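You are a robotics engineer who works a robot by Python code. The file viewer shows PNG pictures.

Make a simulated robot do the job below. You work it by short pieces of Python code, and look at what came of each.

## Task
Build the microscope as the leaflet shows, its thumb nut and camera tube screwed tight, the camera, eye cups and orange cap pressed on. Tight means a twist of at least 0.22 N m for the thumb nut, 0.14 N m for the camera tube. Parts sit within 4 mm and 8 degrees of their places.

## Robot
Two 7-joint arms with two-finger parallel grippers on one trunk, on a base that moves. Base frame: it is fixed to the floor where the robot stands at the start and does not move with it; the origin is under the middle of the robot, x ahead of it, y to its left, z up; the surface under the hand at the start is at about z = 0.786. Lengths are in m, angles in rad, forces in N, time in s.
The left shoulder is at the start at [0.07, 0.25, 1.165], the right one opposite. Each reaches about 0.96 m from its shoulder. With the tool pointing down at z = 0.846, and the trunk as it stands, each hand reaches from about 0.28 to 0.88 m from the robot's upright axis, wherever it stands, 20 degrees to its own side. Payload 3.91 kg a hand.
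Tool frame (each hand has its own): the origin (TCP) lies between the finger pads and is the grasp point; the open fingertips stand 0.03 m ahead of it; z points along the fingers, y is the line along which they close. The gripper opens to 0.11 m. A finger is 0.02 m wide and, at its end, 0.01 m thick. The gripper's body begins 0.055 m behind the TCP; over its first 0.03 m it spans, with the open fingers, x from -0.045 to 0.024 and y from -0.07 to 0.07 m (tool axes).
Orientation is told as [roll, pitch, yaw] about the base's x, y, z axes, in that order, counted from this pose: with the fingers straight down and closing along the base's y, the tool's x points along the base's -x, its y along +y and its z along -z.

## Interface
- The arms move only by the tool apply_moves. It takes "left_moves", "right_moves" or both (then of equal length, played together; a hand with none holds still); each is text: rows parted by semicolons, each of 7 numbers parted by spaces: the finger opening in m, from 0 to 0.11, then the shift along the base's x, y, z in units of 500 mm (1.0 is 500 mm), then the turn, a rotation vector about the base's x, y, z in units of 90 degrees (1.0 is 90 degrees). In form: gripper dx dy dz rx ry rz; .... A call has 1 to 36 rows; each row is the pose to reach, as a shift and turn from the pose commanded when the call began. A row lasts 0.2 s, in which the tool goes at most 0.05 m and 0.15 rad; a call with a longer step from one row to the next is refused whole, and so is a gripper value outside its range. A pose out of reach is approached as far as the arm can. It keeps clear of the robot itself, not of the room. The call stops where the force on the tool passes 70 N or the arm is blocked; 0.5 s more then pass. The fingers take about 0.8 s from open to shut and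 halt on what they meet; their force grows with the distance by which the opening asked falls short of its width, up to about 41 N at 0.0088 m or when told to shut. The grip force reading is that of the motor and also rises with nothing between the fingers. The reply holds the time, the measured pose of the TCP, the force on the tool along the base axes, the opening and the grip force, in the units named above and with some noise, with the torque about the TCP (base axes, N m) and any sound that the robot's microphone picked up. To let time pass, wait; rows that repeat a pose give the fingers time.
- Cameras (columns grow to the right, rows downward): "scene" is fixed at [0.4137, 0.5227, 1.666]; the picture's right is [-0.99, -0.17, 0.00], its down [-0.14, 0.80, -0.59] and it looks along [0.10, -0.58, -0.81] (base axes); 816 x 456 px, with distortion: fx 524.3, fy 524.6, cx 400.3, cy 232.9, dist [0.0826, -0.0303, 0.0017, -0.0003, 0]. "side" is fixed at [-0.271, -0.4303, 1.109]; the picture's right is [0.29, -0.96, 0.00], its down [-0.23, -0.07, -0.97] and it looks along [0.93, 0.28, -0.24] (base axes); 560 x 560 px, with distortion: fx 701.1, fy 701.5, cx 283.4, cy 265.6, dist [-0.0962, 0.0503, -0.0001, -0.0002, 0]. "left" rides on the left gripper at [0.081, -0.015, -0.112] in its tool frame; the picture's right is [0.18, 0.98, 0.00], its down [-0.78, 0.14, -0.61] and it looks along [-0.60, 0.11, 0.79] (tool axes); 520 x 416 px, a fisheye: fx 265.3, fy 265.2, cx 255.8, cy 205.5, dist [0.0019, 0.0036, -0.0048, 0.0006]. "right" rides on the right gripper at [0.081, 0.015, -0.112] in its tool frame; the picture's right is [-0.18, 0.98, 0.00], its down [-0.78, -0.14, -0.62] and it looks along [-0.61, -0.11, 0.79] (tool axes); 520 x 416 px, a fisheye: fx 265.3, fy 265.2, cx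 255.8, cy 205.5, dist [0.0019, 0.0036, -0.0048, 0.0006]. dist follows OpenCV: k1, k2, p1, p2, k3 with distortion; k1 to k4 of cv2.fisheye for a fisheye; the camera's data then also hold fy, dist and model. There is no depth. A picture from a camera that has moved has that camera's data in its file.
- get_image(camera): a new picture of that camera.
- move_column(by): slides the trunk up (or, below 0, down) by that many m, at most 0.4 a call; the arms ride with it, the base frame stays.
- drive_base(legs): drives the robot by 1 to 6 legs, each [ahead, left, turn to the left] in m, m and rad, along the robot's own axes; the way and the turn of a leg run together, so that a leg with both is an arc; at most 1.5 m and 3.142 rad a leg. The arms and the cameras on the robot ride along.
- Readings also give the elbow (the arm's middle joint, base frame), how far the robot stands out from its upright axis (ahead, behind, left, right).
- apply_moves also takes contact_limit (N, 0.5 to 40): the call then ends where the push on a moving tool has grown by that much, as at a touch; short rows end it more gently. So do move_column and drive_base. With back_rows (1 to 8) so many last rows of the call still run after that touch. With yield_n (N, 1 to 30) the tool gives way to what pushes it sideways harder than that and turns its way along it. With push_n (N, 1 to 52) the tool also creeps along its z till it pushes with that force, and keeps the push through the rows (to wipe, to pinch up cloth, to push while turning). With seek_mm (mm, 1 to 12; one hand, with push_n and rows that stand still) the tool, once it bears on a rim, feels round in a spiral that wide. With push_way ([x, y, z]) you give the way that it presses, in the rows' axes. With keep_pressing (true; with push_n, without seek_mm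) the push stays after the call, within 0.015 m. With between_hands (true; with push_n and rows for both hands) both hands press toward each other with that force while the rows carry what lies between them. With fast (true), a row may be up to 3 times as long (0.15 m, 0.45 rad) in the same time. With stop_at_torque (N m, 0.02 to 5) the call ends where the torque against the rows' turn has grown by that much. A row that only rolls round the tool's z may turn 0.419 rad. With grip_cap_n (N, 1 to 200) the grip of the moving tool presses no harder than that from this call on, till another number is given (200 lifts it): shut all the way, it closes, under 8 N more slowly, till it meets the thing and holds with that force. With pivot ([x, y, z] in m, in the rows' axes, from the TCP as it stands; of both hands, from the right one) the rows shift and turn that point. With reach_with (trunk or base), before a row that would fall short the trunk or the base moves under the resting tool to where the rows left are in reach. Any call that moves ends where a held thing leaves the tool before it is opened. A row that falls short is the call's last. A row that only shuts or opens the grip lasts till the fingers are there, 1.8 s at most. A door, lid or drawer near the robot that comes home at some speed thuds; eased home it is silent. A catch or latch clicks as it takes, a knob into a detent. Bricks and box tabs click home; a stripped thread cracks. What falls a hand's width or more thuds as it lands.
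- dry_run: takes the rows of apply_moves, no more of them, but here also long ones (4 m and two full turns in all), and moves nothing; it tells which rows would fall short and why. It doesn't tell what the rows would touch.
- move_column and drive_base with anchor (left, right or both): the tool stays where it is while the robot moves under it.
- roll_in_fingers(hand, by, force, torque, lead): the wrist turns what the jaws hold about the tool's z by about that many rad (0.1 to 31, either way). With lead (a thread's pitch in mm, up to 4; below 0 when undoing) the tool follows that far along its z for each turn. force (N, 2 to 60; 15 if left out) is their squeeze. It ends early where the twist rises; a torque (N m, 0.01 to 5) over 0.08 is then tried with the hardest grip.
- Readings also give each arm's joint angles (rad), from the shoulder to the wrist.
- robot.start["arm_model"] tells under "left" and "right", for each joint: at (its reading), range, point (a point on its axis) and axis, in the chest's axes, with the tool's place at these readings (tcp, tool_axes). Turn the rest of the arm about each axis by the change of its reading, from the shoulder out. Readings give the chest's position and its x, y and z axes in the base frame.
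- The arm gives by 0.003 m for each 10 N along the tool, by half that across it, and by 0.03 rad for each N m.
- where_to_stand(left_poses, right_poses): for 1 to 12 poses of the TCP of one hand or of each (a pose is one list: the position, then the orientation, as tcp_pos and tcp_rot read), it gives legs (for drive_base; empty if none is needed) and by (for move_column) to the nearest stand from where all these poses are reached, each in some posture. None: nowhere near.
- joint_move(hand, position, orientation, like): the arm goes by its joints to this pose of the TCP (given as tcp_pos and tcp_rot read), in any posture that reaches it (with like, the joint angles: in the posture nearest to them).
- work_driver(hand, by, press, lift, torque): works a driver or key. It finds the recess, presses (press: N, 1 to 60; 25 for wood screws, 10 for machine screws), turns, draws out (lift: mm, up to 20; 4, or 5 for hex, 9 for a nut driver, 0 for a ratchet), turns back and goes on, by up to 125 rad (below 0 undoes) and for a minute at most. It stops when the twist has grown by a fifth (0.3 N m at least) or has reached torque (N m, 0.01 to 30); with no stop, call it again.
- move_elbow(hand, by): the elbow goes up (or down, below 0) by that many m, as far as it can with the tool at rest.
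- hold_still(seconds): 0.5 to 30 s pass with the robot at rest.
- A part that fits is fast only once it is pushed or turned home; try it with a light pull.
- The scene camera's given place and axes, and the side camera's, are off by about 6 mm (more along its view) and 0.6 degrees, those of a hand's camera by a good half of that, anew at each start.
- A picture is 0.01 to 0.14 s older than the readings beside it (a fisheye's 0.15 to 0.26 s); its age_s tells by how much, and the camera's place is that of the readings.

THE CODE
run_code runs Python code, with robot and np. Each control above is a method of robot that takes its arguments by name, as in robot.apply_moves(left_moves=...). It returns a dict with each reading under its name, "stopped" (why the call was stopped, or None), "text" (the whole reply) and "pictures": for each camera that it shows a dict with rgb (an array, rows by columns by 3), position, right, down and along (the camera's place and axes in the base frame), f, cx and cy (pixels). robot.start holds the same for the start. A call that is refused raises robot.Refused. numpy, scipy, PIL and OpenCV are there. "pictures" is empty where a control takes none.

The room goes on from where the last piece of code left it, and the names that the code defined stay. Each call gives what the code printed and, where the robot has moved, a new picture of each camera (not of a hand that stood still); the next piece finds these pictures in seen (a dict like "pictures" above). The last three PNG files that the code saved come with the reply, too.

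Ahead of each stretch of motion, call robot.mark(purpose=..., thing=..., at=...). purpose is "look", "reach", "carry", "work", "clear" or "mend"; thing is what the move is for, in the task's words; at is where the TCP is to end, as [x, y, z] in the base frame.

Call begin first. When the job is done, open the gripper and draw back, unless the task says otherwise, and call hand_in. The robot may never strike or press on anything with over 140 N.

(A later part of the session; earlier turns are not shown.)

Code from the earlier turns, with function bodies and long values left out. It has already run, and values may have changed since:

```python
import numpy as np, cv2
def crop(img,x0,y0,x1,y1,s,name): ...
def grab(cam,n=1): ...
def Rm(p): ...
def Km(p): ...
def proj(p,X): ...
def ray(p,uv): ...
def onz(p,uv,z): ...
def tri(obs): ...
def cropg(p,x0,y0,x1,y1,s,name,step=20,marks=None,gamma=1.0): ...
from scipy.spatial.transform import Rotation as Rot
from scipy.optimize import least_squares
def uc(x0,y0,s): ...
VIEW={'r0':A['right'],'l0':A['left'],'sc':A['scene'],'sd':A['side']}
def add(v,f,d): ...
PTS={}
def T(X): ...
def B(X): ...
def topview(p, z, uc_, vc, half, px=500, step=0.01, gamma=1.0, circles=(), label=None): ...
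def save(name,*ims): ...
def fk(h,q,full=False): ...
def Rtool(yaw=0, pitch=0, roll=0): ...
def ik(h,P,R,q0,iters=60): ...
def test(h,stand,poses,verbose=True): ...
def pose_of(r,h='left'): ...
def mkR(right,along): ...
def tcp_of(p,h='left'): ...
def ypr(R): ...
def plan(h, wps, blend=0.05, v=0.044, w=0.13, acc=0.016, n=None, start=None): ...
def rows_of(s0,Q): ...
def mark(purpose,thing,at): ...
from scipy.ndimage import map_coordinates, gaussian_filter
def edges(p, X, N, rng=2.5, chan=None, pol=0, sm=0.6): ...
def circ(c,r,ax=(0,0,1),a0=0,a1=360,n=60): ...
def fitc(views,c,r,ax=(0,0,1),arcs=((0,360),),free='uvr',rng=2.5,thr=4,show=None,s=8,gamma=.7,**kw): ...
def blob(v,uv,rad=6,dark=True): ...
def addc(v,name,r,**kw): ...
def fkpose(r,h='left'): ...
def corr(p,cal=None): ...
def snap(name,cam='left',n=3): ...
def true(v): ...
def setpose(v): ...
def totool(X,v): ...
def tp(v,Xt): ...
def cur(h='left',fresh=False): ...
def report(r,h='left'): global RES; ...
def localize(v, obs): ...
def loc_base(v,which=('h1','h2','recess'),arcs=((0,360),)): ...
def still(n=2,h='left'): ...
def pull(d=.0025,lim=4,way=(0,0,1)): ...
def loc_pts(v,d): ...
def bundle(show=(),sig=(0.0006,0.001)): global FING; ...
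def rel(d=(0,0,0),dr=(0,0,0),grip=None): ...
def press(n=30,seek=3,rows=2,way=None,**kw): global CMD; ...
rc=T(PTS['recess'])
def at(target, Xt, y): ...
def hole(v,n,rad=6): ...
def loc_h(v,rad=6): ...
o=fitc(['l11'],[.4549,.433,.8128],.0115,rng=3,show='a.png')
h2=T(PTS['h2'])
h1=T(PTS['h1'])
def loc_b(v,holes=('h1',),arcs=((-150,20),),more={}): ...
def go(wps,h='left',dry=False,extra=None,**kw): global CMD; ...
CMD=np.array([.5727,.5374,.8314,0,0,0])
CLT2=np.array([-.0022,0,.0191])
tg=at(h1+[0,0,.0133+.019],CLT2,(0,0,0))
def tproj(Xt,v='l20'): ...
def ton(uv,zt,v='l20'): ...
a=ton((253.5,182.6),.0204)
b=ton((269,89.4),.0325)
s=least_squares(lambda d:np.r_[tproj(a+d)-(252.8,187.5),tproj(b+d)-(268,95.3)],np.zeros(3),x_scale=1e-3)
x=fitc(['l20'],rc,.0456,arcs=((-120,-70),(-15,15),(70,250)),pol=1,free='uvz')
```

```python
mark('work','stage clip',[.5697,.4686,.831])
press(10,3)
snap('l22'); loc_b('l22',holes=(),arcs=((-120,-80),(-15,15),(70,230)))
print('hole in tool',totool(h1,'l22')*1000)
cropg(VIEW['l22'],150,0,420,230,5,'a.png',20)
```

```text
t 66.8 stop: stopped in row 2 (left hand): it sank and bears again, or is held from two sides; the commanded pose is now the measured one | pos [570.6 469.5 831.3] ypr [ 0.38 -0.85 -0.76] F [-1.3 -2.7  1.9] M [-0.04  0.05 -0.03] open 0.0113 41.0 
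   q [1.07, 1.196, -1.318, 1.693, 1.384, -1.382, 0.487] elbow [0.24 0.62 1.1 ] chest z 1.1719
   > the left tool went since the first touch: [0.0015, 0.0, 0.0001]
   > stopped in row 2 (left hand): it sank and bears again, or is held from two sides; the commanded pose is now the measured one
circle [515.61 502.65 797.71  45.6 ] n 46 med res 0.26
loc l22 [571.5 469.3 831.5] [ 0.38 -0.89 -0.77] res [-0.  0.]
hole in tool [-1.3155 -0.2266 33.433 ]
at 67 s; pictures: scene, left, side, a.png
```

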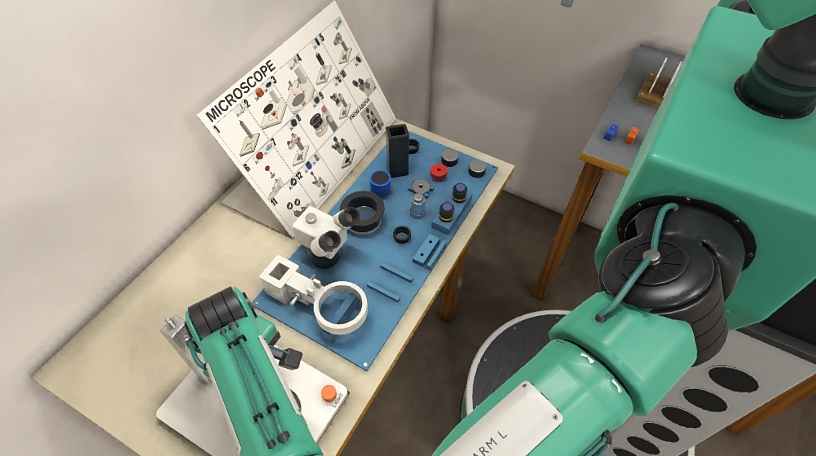

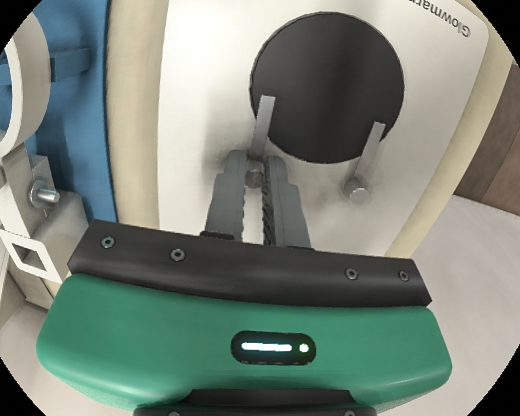

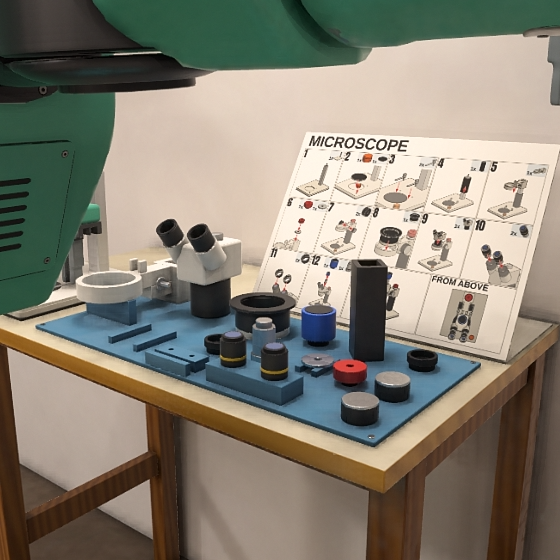

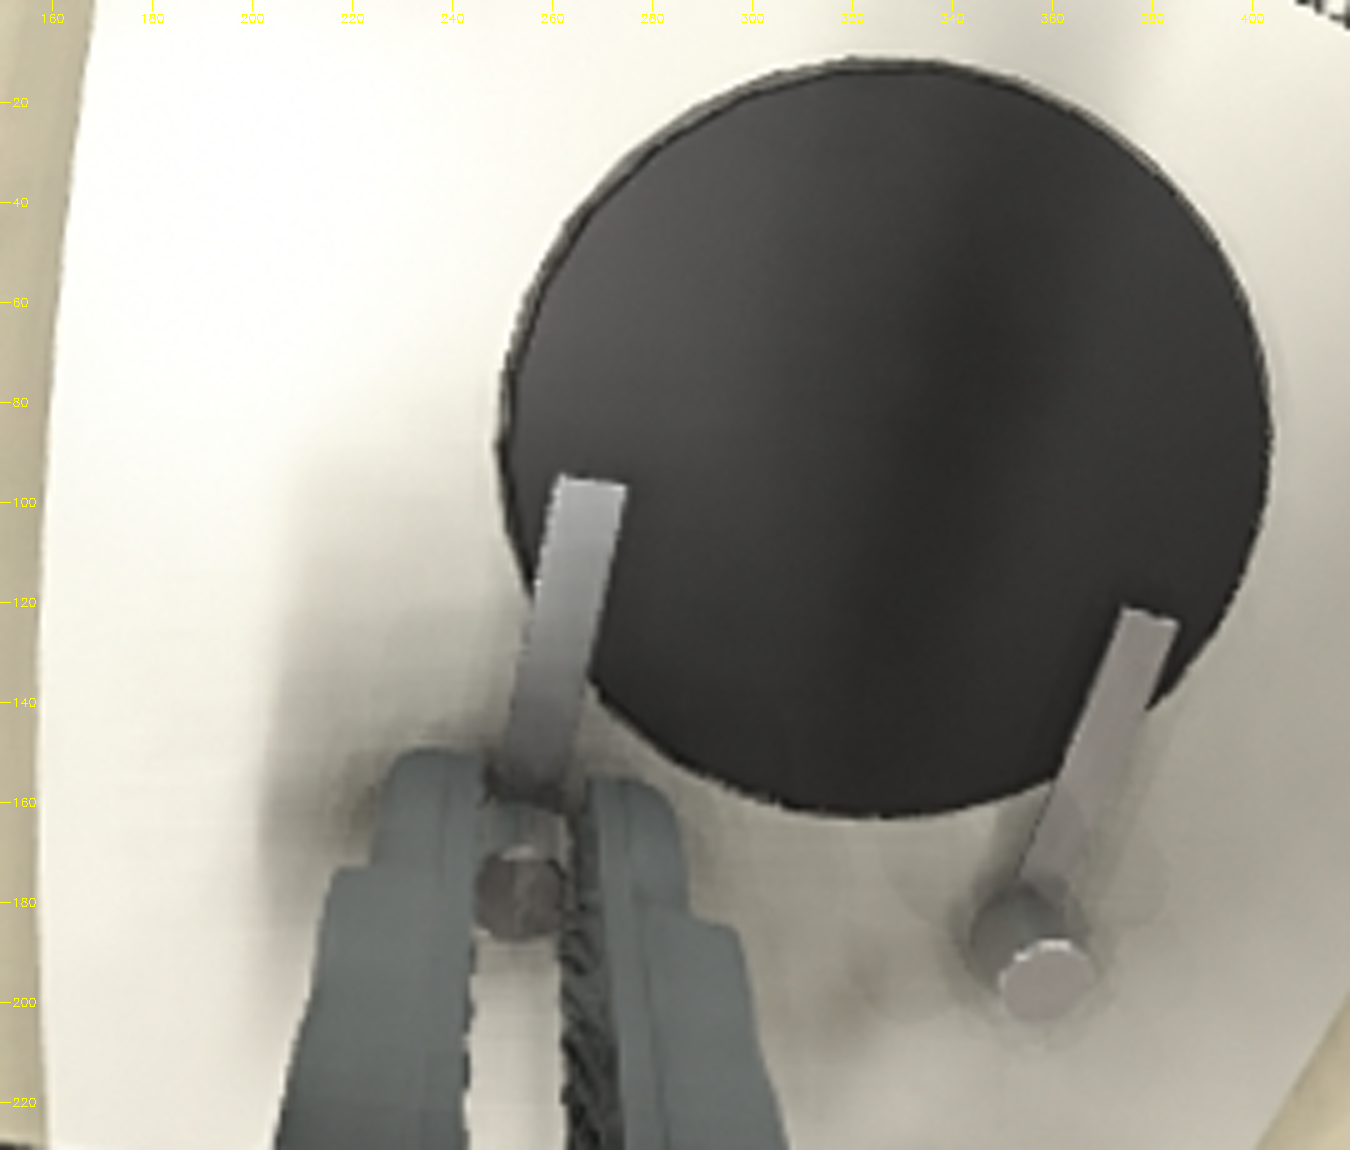

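```python
poses=dict(knob1=((.464,-.16,.815),Rtool()),cup1=((.625,-.146,.82),Rtool(-45)),sleeve=((.612,-.061,.9),Rtool(-49,48)),
 slv=((.64,.5,1.13),Rtool(0,48)),slv2=((.64,.5,.91),Rtool(0,48)),hpick=((.6,.303,.85),Rtool()),hold=((.6,.5,1.085),Rtool()),nut=((.652,.5,1.01),Rtool(-60)),nut2=((.652,.5,1.01),Rtool(60)),
 kL=((.585,.55,.96),Rtool(-90,50)),kR=((.585,.45,.96),Rtool(90,50)),kR2=((.585,.45,.96),Rtool(-90,-50)),kL2=((.585,.55,.96),Rtool(90,-50)),head=((.53,.5,1.13),Rtool()),ep=((.43,.47,1.13),Rtool(0,30)),ep2=((.43,.53,1.13),Rtool(0,30)),cam=((.54,.5,1.2),Rtool()))
_=test('left',(0.034,0.005,.7,1.31),poses)
```

```text
knob1     err   0.0 marg 0.30 j2 [ 0.91 -0.1  -1.63  1.32  0.94 -1.43  1.47] elbow [0.41 0.2  1.07]
cup1      err   0.0 marg 0.18 j2 [ 1.04 -0.23 -1.55  0.77  1.1  -1.3   0.26] elbow [0.43 0.15 1.12]
sleeve    err   0.0 marg 0.75 j2 [ 0.74  0.35 -1.26  1.66  0.49 -0.8   0.43] elbow [0.36 0.38 1.03]
slv       err   0.0 marg 0.59 j4 [ 0.76  1.4  -0.82  1.92  0.98 -0.84  0.64] elbow [0.16 0.65 1.26]
slv2      err   0.0 marg 0.83 j4 [ 0.46  1.19 -0.91  1.68  0.52 -0.52  0.87] elbow [0.18 0.62 1.17]
hpick     err   0.0 marg 0.60 j6 [ 0.8   0.78 -1.16  1.57  1.05 -1.41  0.71] elbow [0.31 0.53 1.11]
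hold      err   0.0 marg 0.53 j6 [ 1.56  1.21 -1.66  1.62  1.56 -1.48  0.4 ] elbow [0.25 0.62 1.31]
nut       err   0.0 marg 0.58 j6 [ 1.29  1.06 -1.44  1.39  1.46 -1.43 -0.73] elbow [0.3  0.6  1.25]
nut2      err   0.0 marg 0.57 j6 [ 1.27  1.06 -1.43  1.39  1.45 -1.44  1.37] elbow [0.3  0.6  1.25]
kL        err   0.0 marg 0.50 j6 [ 0.88  1.13 -1.13  1.    2.29 -1.51 -1.93] elbow [0.24 0.61 1.2 ]
kR        err   0.0 marg 0.25 j6 [ 1.48  0.82 -2.06  1.69  0.93 -1.76  2.58] elbow [0.38 0.54 1.28]
kR2       err   0.0 marg 0.28 j6 [ 1.52  0.81 -2.12  1.69  0.96 -1.73 -0.55] elbow [0.38 0.54 1.29]
kL2       err   0.0 marg 0.50 j6 [ 0.88  1.13 -1.14  1.    2.3  -1.51  1.21] elbow [0.24 0.61 1.2 ]
head      err   0.0 marg 0.42 j6 [ 1.6   1.37 -1.58  1.84  1.58 -1.59  0.46] elbow [0.19 0.65 1.31]
ep        err   0.0 marg 0.12 j4 [ 0.74  1.9  -0.96  2.39  1.25 -0.85  0.73] elbow [0.02 0.64 1.4 ]
ep2       err   0.0 marg 0.25 j4 [ 0.79  1.97 -1.05  2.27  1.4  -0.75  0.49] elbow [-0.    0.63  1.42]
cam       err   0.0 marg 0.37 j6 [ 2.09  1.32 -1.98  1.79  1.71 -1.64  0.44] elbow [0.2  0.64 1.36]
at 67 s; pictures: none, as the robot has not moved
```

```python
mark('clear','stage clip',[.571,.469,.95])
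go([rel(grip=.028)],n=1)
r=report(robot.move_column(by=0.12)); CMD=cur().copy()
sv=T(PTS['sleeve']); gp=sv-[0,0,.017]
Y=(-49,50,0); tg=at(gp,[0,0,.016],Y); pre=at(gp,[0,0,.016+.05],Y); print(tg,pre)
mark('reach','sleeve',tg)
go([[.545,.33,1.02,-12,14,0,.04],[.55,.10,1.01,-38,40,0,.062],np.r_[pre,.062]],blend=.08,acc=.014,extra=[.062])
snap('l23')
cropg(VIEW['l23'],100,0,420,260,4,'a.png',20,gamma=.7)
```

```text
t 68.0 stop: None | pos [571.7 470.6 830.2] ypr [ 0.35 -0.83 -0.74] F [ 0.5  0.8 -0.2] M [-0.01 -0.01  0.  ] open 0.0287 0.0 
   q [1.068, 1.194, -1.319, 1.691, 1.382, -1.381, 0.485] elbow [0.24 0.62 1.1 ] chest z 1.172
   lag [ 1.1  1.1 -1.1 -0.   0.   0. ]
t 70.1 stop: None | pos [572.  469.  949.1] ypr [ 0.35 -0.87 -0.73] F [ 0.6 -0.1  0.3] M [ 0.03  0.   -0.01] open 0.0287 0.1 
   q [1.066, 1.192, -1.319, 1.689, 1.381, -1.381, 0.487] elbow [0.24 0.62 1.21] chest z 1.2919
[  0.6122  -0.0612   0.8988 -49.      50.       0.    ] [  0.587   -0.0323   0.931  -49.      50.       0.    ]
t 74.1 stop: None | pos [586.1 -31.1 930.8] ypr [-49.01  50.2   -0.06] F [-0.3 -0.3  0.7] M [-0.02 -0.01  0.02] open 0.0621 0.2 
   q [0.897, 0.499, -1.428, 1.874, 0.45, -0.805, 0.679] elbow [0.38 0.44 1.07] chest z 1.2924
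   lag [-0.9  1.2 -0.2 -0.   0.2 -0.1]
at 74 s; pictures: scene, right, left, side, a.png
```

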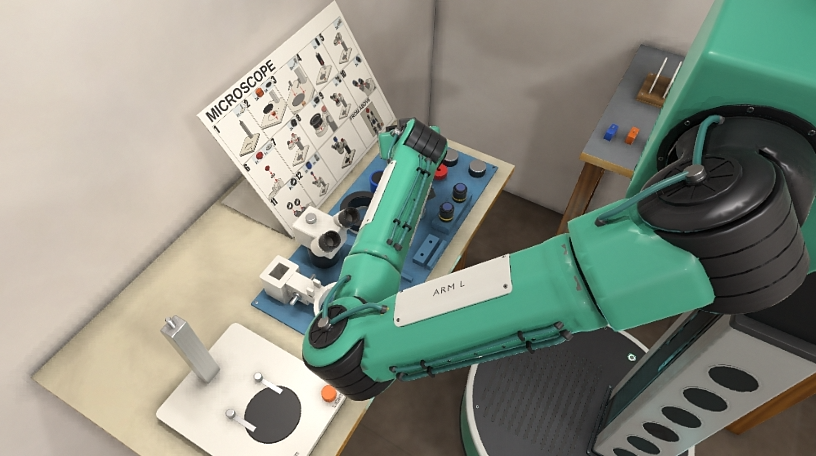

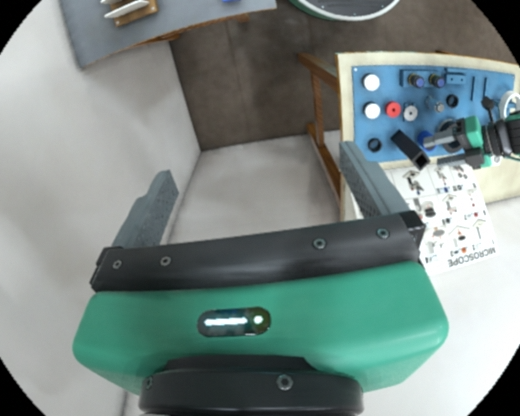

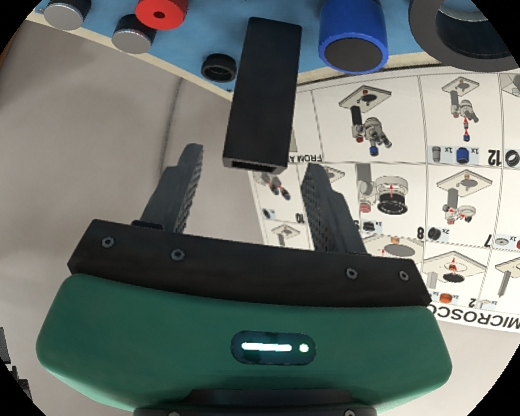

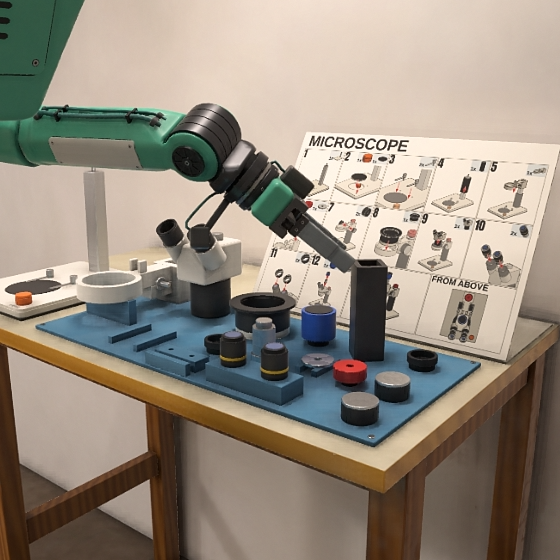

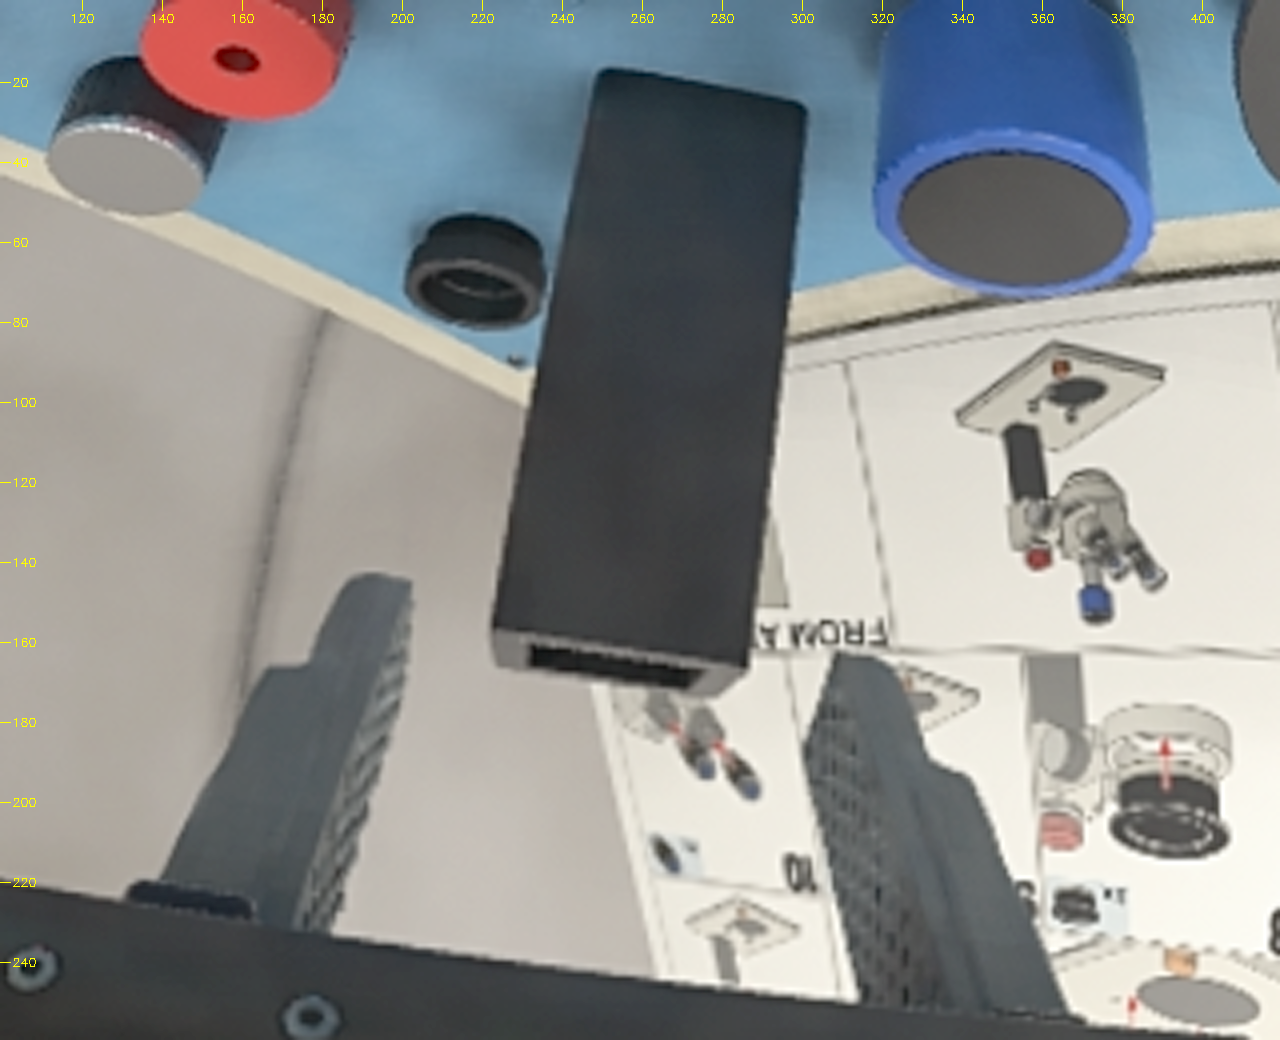

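```python
def fitm(views,model,x0,free,rng=2.5,thr=4,show=None,s=6,gamma=.7,mask=None,**kw):
    # model(x,campos)->list of (X,N); visibility is fixed from the start values
    x=np.array(x0,float); idx=list(free); vs=[VIEW[v] for v in views]; cs=[corr(p) for p in vs]; cp=[T(c['position']) for c in cs]
    for it in range(4):
        xr=x.copy(); E=[[edges(p,X,N,rng=rng if it<2 else min(rng,1.5),**kw) for X,N in model(x,c,xr)] for p,c in zip(vs,cp)]
        def res(y):
            z=x.copy(); z[idx]=y; r=[]
            for q,c,Ev,v in zip(cs,cp,E,views):
                for (X,N),(e,n,g) in zip(model(z,c,xr),Ev):
                    ok=(g>thr)&(mask(v,e) if mask else True)
                    r.append((((proj(q,B(X))-e)*n).sum(1))[ok])
            return np.concatenate(r)
        o_=least_squares(res,x[idx],loss='cauchy',f_scale=.3,x_scale=1e-3); x[idx]=o_.x
    print('model',np.round(x*1000,2),'n',len(o_.fun),'med res %.2f'%np.median(np.abs(o_.fun)))
    if show:
        ims=[]
        for p,q,c in zip(vs,cs,cp):
            uv=np.vstack([proj(q,B(X)) for X,N in model(x,c,x)]); lo=np.maximum((uv.min(0)-10).astype(int),0); hi=np.minimum((uv.max(0)+11).astype(int),p['rgb'].shape[1::-1])
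            ims.append(cropg(p,*lo,*hi,min(s,700/(hi-lo).max()),None,10,marks=[uv],gamma=gamma))
        save(show,*ims)
    return x
import itertools
def boxsil(c,R,h,cam,cr,Rr,hr):
    out=[]; cl=(cam-cr)@Rr
    for k in range(3):
        i,j=[a for a in range(3) if a!=k]
        for si,sj in itertools.product((-1,1),(-1,1)):
            if (si*cl[i]>hr[i])!=(sj*cl[j]>hr[j]):
                n=max(6,int(hr[k]/.0025)); L=np.zeros((n,3)); L[:,i]=si*h[i]; L[:,j]=sj*h[j]; L[:,k]=np.linspace(-.85,.85,n)*h[k]
                N=np.zeros(3); N[i]=si; N[j]=sj
                out.append((c+L@R.T,np.tile(R@N,(n,1))))
    return out
def vbox(x,cam,xr):  # u,v,z0,z1,yaw(rad/10),a(u size),b(v size)
    f=lambda x:(np.array([x[0],x[1],(x[2]+x[3])/2]),Rot.from_euler('z',x[4]*10).as_matrix(),np.array([x[5],x[6],x[3]-x[2]])/2)
    a=f(x); return boxsil(*a,cam,*f(xr))
add('l23',uc(100,0,4),dict(nut=(238,59),sB=(516,360)))
addc('l23','cam',.0178,rng=3); addc('sc','cam',.0178); addc('sd','cam',.0178)
bundle(('cam','nut','sB','sleeve','stud','h1','h2','recess','bFL','bFR','bBL','bBR')); print(setpose('l23'),CMD)
SL=fitm(['l23','sd','sc'],vbox,[.6205,-.0705,.7855,.9054,np.radians(-49)/10,.035,.041],range(7),show='a.png'); print(np.degrees(SL[4]*10))
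snap('sc3','scene'); snap('sd3','side')
COL=fitm(['l1','sc3','sd3','r0'],vbox,[.651,.5025,.798,.978,0,.024,.030],[0,1,3,4,5,6],show='b.png'); print(np.degrees(COL[4]*10))
```

```text
circle [621.63   3.95 832.21  19.14] n 72 med res 0.19
circle [619.87   3.21 832.21  18.72] n 71 med res 0.09
circle [620.1    1.17 832.21  20.44] n 68 med res 0.25
{'scene': (array([ 3.3, -2.6, -1. ]), array([-0.01,  0.08, -0.  ])), 'side': (array([-1. ,  2.9,  2.2]), array([-0.16, -0.11, -0.28])), 'left': (array([-0. ,  0.7,  2.7]), array([-0.18,  0.44, -0.07])), 'right': (array([ 1.1,  2.9, -7.9]), array([ 0.03, -0.06,  0.1 ]))}
fing [ 9.7055  0.9846 29.8769  0.    ] cost 77.37461270159127
bBL [663.5 318.2 845.8] max res 0.3
bBR [663.6 287.4 845.3] max res 0.4
bFL [639.2 318.3 846.2] max res 0.1
bFR [639.1 288.  846.5] max res 0.9
cam [620.5   3.3 832. ] max res 1.1
h1 [572.2 468.6 798. ] max res 0.3
h2 [572.2 536.4 798. ] max res 0.2
nut [ 532.7 -101.7  807.3] max res 0.4
recess [516.2 502.5 798.2] max res 0.1
sB [ 679.2 -188.5  786.4] max res 0.4
sleeve [620.2 -70.5 905.6] max res 0.3
stud [650.6 502.7 998.7] max res 0.5
[  0.5852  -0.0317   0.9304 -48.9646  50.189   -0.0591] [  0.587   -0.0323   0.931  -49.      50.       0.    ]
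model [620.24 -70.07 785.67 905.79 -83.89  36.84  42.83] n 227 med res 0.20
-48.06372773437717
model [651.12 502.78 798.   977.14   1.91  22.43  28.85] n 356 med res 0.10
1.0928221607325528
at 74 s; pictures: a.png, b.png
```

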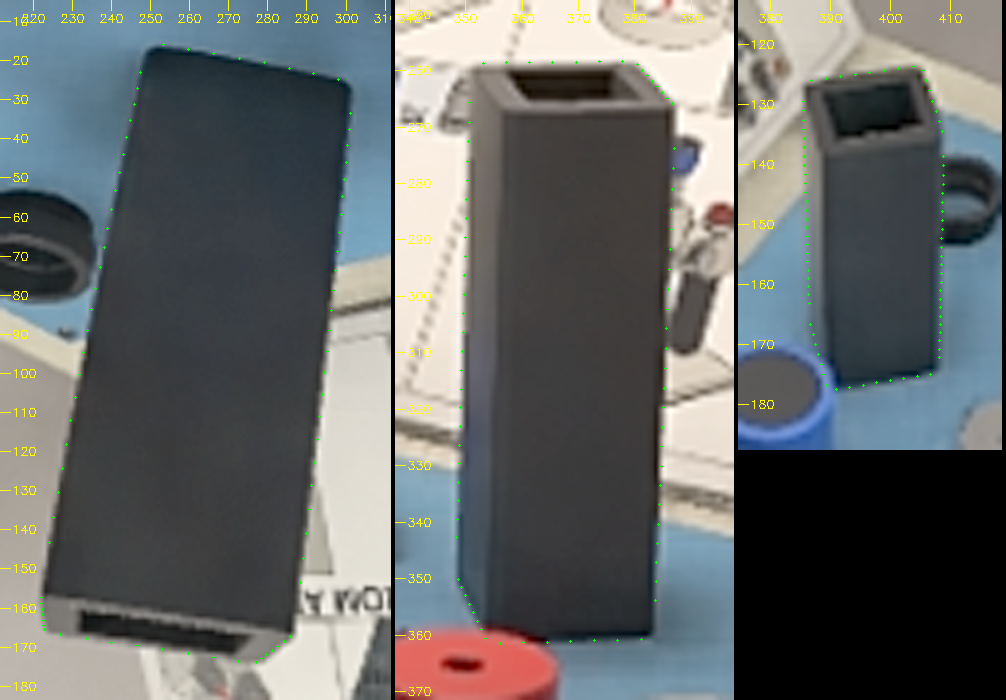

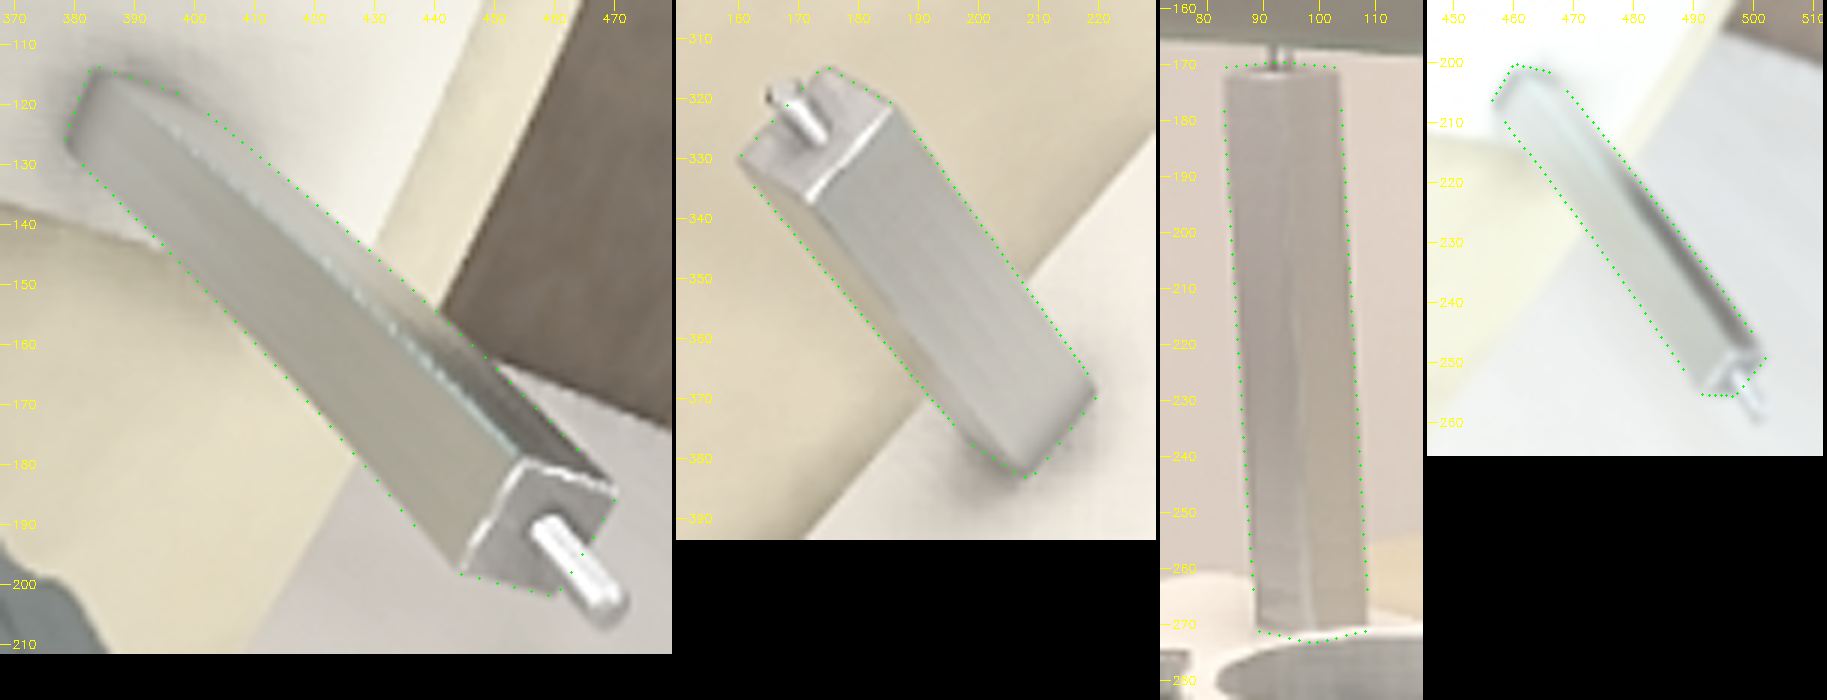

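```python
gp=np.array([SL[0],SL[1],SL[3]-.018]); Y=(-48.3,50,0); tg=at(gp,[0,0,.016],Y)+[.0005,0,0,0,0,0]
go([np.r_[tg,.056]],acc=.01,extra=[.056,0.0])
snap('l24'); snap('sd4','side',2)
cropg(VIEW['l24'],100,0,420,260,4,'a.png',20,gamma=.7)
cropg(VIEW['sd4'],290,200,400,370,5,'b.png',20,gamma=.7)
```

```text
t 76.3 stop: None | pos [612.6 -59.5 897.3] ypr [-48.15  50.33  -0.02] F [ 0.3 -0.7  0.4] M [ 0.05 -0.   -0.02] open 0.0434 41.0 
   q [0.892, 0.401, -1.452, 1.709, 0.424, -0.735, 0.682] elbow [0.39 0.4  1.06] chest z 1.2919
   lag [ 0.   1.4 -0.8  0.2  0.3 -0. ]
at 76 s; pictures: scene, left, side, a.png, b.png
```

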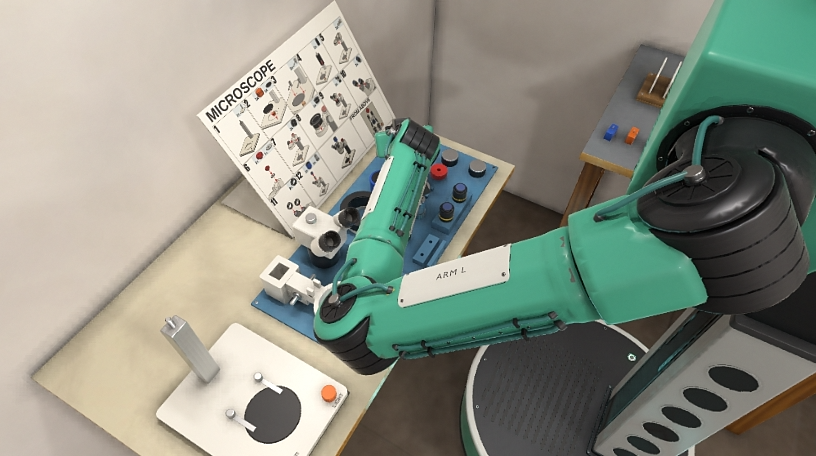

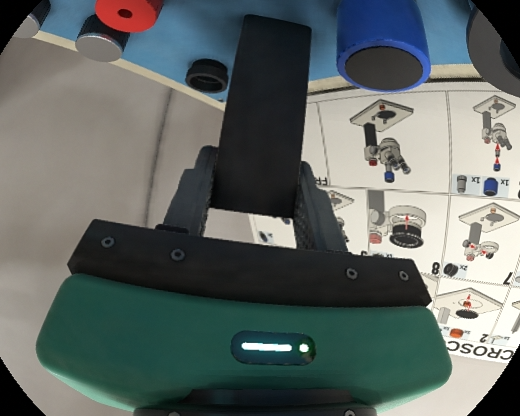

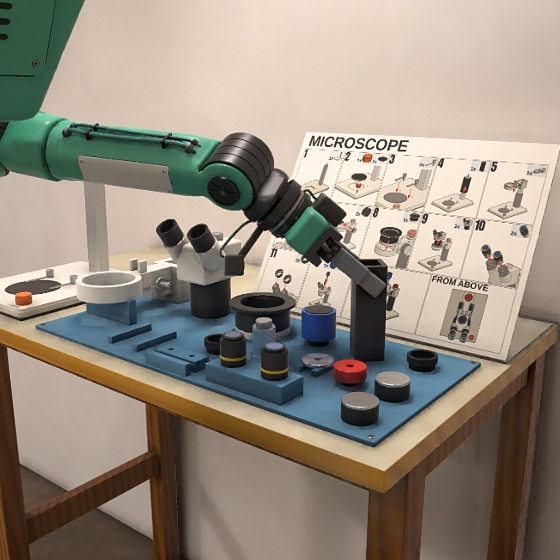

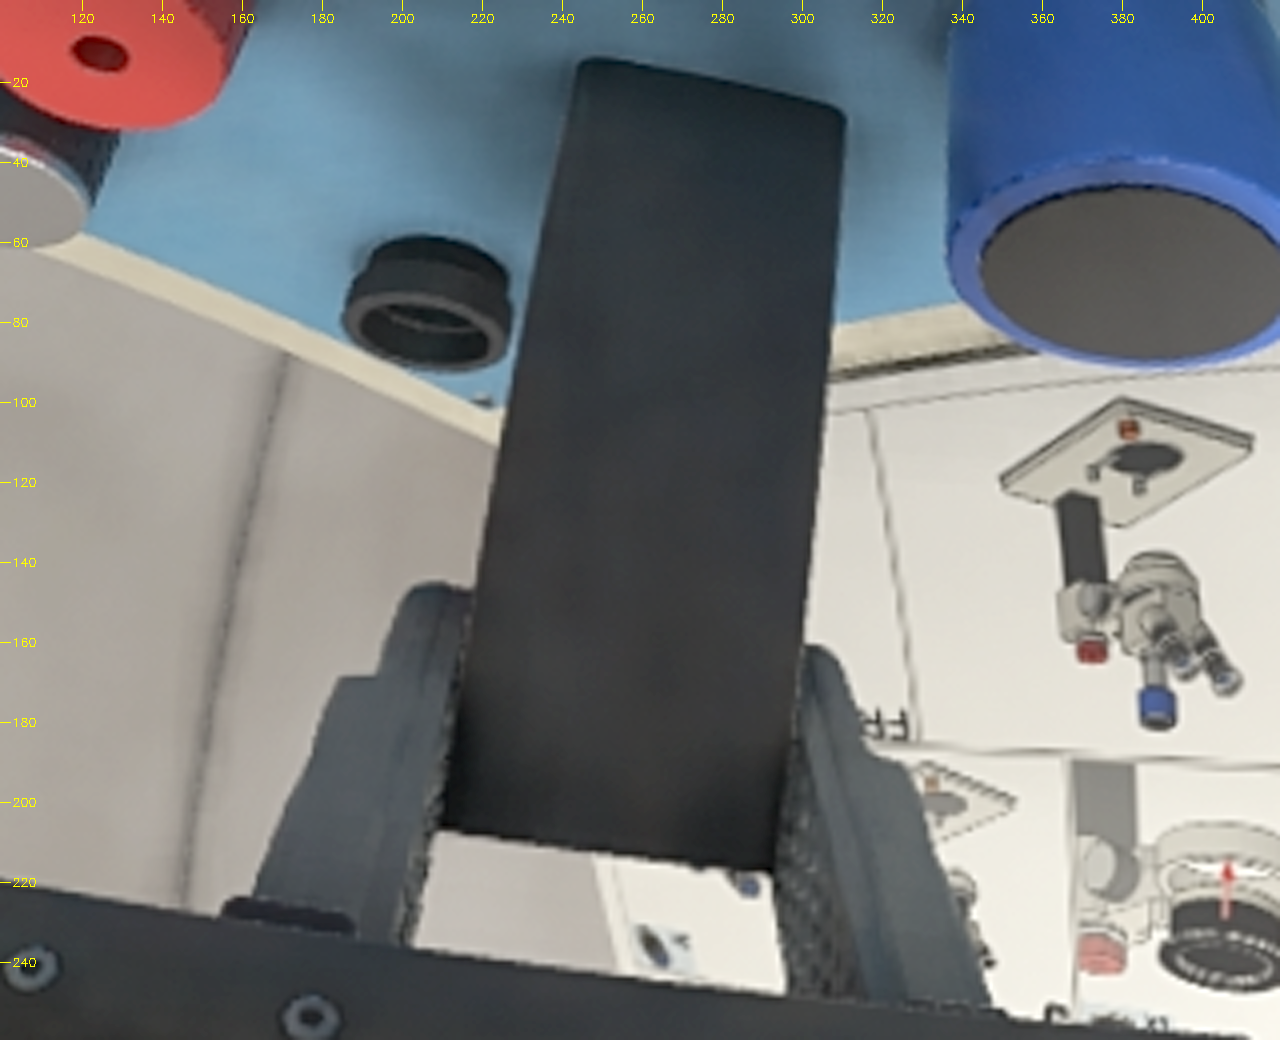

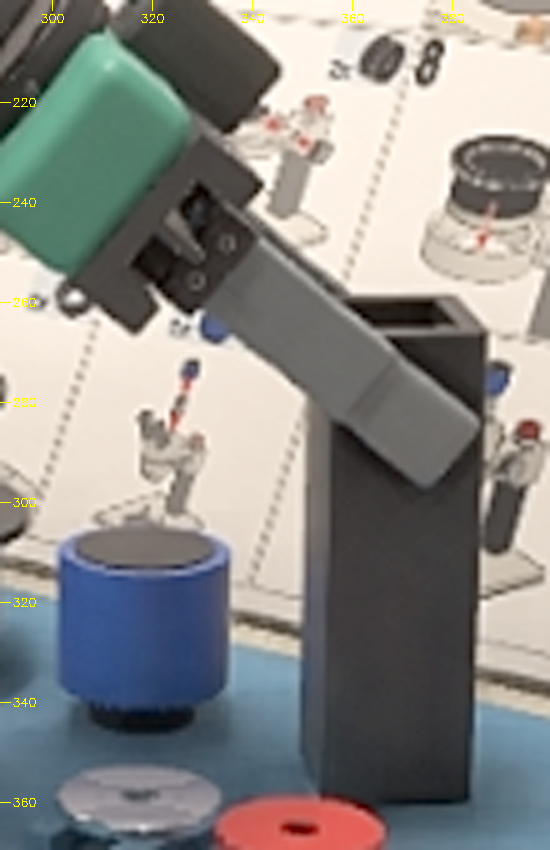

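```python
loc_pts('l24',dict(nut=uc(100,0,4)(100,53),cam=dict(r=.0191,rng=3)))
S2=fitm(['l24','sd4'],vbox,SL,[0,1,4],mask=lambda v,e:(e[:,1]>300) if v=='sd4' else ((e[:,1]<140)|(e[:,1]>205)),show='b.png'); print(np.degrees(S2[4]*10))
P,R=true('l24'); SB=totool([S2[0],S2[1],S2[2]],'l24'); SR=R.T@Rot.from_euler('z',S2[4]*10).as_matrix()
Yp=ypr(SR.T); print('bottom in tool',SB*1000,'place ypr',Yp)
Yp=np.array([0,Yp[1],Yp[2]])
col=np.array([.6512,.5026])
tg=at([*col,.977+.008],SB,Yp); print(tg)
mark('carry','sleeve',tg-[0,0,.187,0,0,0])
go([rel((0,0,.17)),[.625,.30,1.14,-10,*Yp[1:]],tg+[0,0,.045,0,0,0],tg],blend=[.08,.08,.02],acc=.011,extra=[0])
snap('l25'); snap('sd5','side',3); snap('sc5','scene',3)
cropg(VIEW['l25'],100,0,420,260,4,'a.png',20,gamma=.7)
cropg(VIEW['sd5'],40,40,160,200,6,'c.png',20,gamma=.7)
```

```text
circle [620.91   2.78 831.99  19.26] n 63 med res 0.18
loc l24 [613.  -59.2 896.7] [-48.1   50.35  -0.04] res [ 0.  0.  0. -0.]
model [621.47 -70.13 785.67 905.79 -85.83  36.84  42.83] n 104 med res 0.20
-49.17944281938767
bottom in tool [76.7305 -0.9049 81.4779] place ypr [ 1.0775 50.354  -0.0376]
[ 0.6374  0.5036  1.0961  0.     50.354  -0.0376]
t 81.7 stop: None | pos [ 635.8  505.8 1096.6] ypr [-0.19 50.42 -0.13] F [ 0.3  1.  -1.3] M [-0.    0.04  0.06] open 0.0434 40.5 
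   q [0.935, 1.457, -1.087, 1.948, 0.895, -0.71, 0.752] elbow [0.15 0.65 1.26] chest z 1.2933
   lag [-1.6  2.2  0.5 -0.2  0.1 -0.1]
at 82 s; pictures: scene, left, side, b.png, a.png, c.png
```

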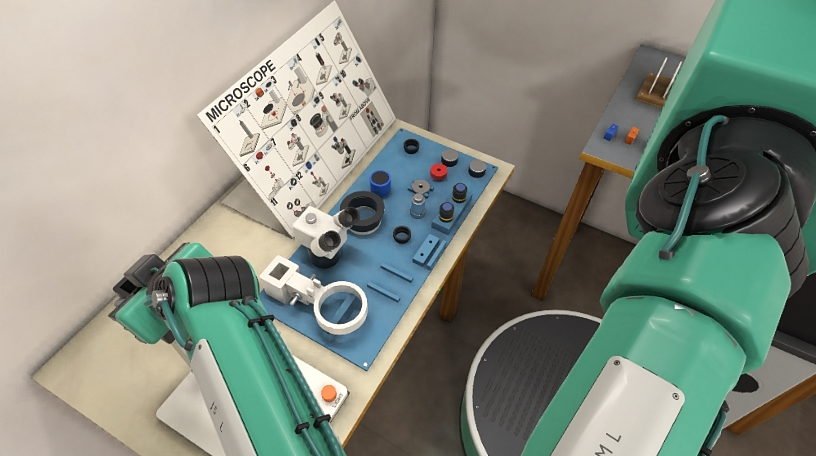

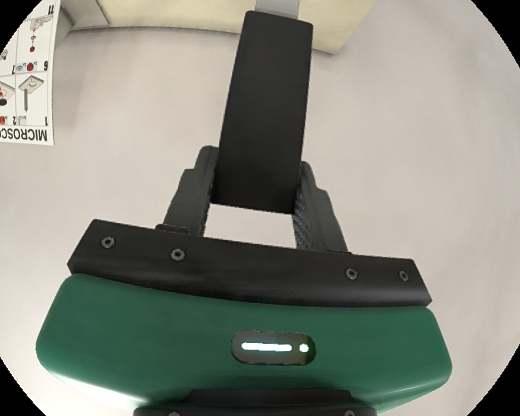

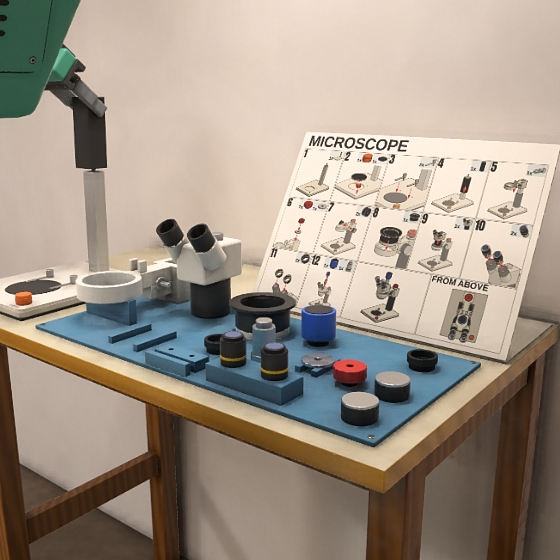

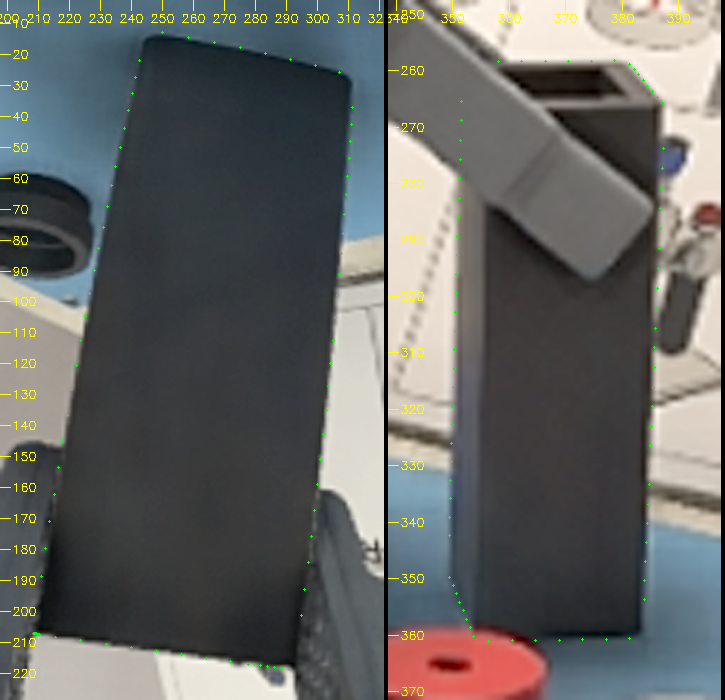

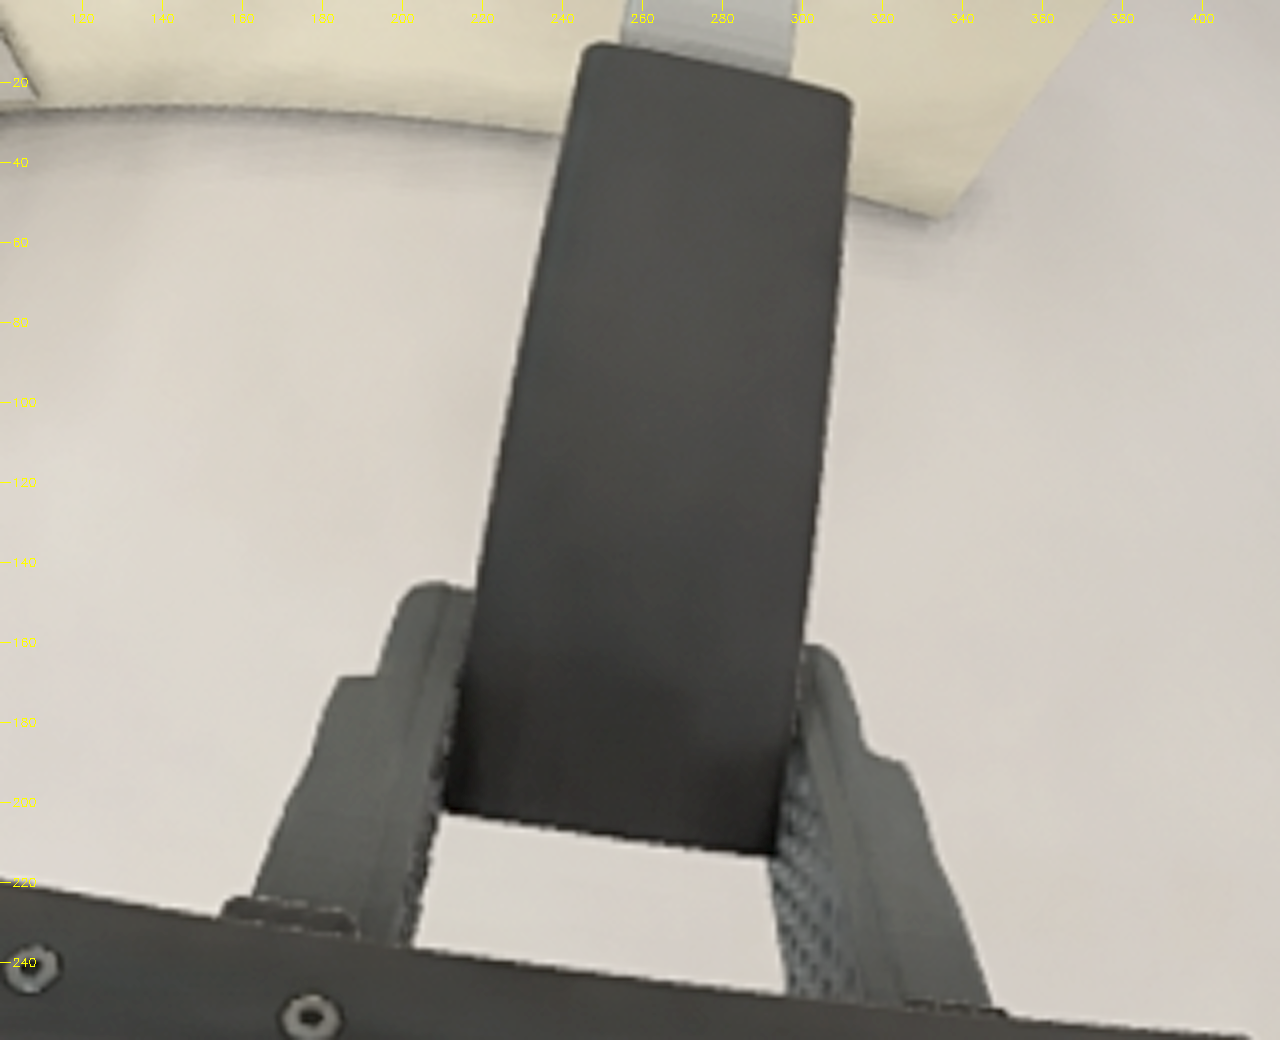

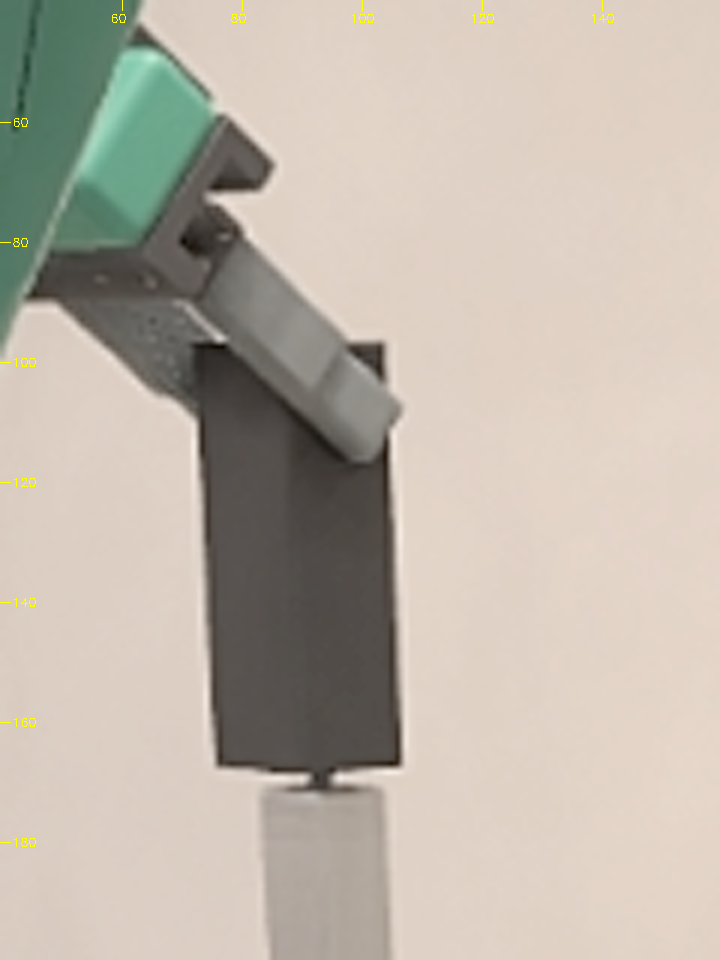

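```python
def gbox(x,cam,xr):  # bottom centre u,v,z; rotvec/10; sizes a,b,h
    def f(x):
        R=Rot.from_rotvec(x[3:6]*10).as_matrix(); return x[:3]+R@[0,0,x[8]/2],R,x[6:9]/2
    return boxsil(*f(x),cam,*f(xr))
x0=np.r_[tp('l25',SB)-[0,0,.002],0,0,0,SL[5],SL[6],.1201]
mk=lambda v,e:(e[:,1]>120)&~((e[:,1]>166)&(abs(e[:,0]-93)<4)) if v=='sd5' else ((e[:,1]<145)|(e[:,1]>200))
S3=fitm(['l25','sd5'],gbox,x0,range(6),mask=mk,show='a.png',rng=3); print(np.degrees(S3[3:6]*10))
C3=fitm(['sd5'],vbox,COL,[1],mask=lambda v,e:(e[:,1]>174)&(e[:,1]<260))
def vline_pt(v,uv,u):   # where the pixel's ray meets the plane of given bench u
    q=corr(VIEW[v]); o_=T(q['position']); d=T(ray(q,uv)[0]); return o_+d*(u-o_[0])/d[0]
g=VIEW['l25']['rgb'].astype(float); 
def edge_at(img,y,x0,x1):
    row=img[y]; xs=np.arange(x0,x1,.1); I=np.array([np.interp(xs,np.arange(len(row)),gaussian_filter(row[:,k],.7)) for k in range(3)]); G=gaussian_filter(np.linalg.norm(np.gradient(I,axis=1),axis=0),5); return xs[G.argmax()]
for y in (3,6):
    a,b=edge_at(g,y,251,261),edge_at(g,y+6,293,303); A_,B_=vline_pt('l25',(a,y),.640),vline_pt('l25',(b,y+6),.640); print(a,b,A_,B_,(A_+B_)/2)
print(true('l25')[0],CMD)
```

```text
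model [648.87 504.96 982.95  -0.16   0.78  -1.47  36.84  42.83 120.1 ] n 112 med res 0.19
[-0.0904  0.4456 -0.8432]
model [651.12 502.44 798.   977.14   1.91  22.43  28.85] n 66 med res 0.10
255.29999999999976 298.4000000000012 [0.64   0.4884 0.9663] [0.64   0.5181 0.9633] [0.64   0.5033 0.9648]
254.3999999999998 298.3000000000012 [0.64   0.4883 0.9695] [0.64   0.5183 0.9664] [0.64   0.5033 0.968 ]
[0.6358 0.5058 1.0966] [ 0.6374  0.5036  1.0961  0.     50.354  -0.0376]
at 82 s; pictures: a.png
```

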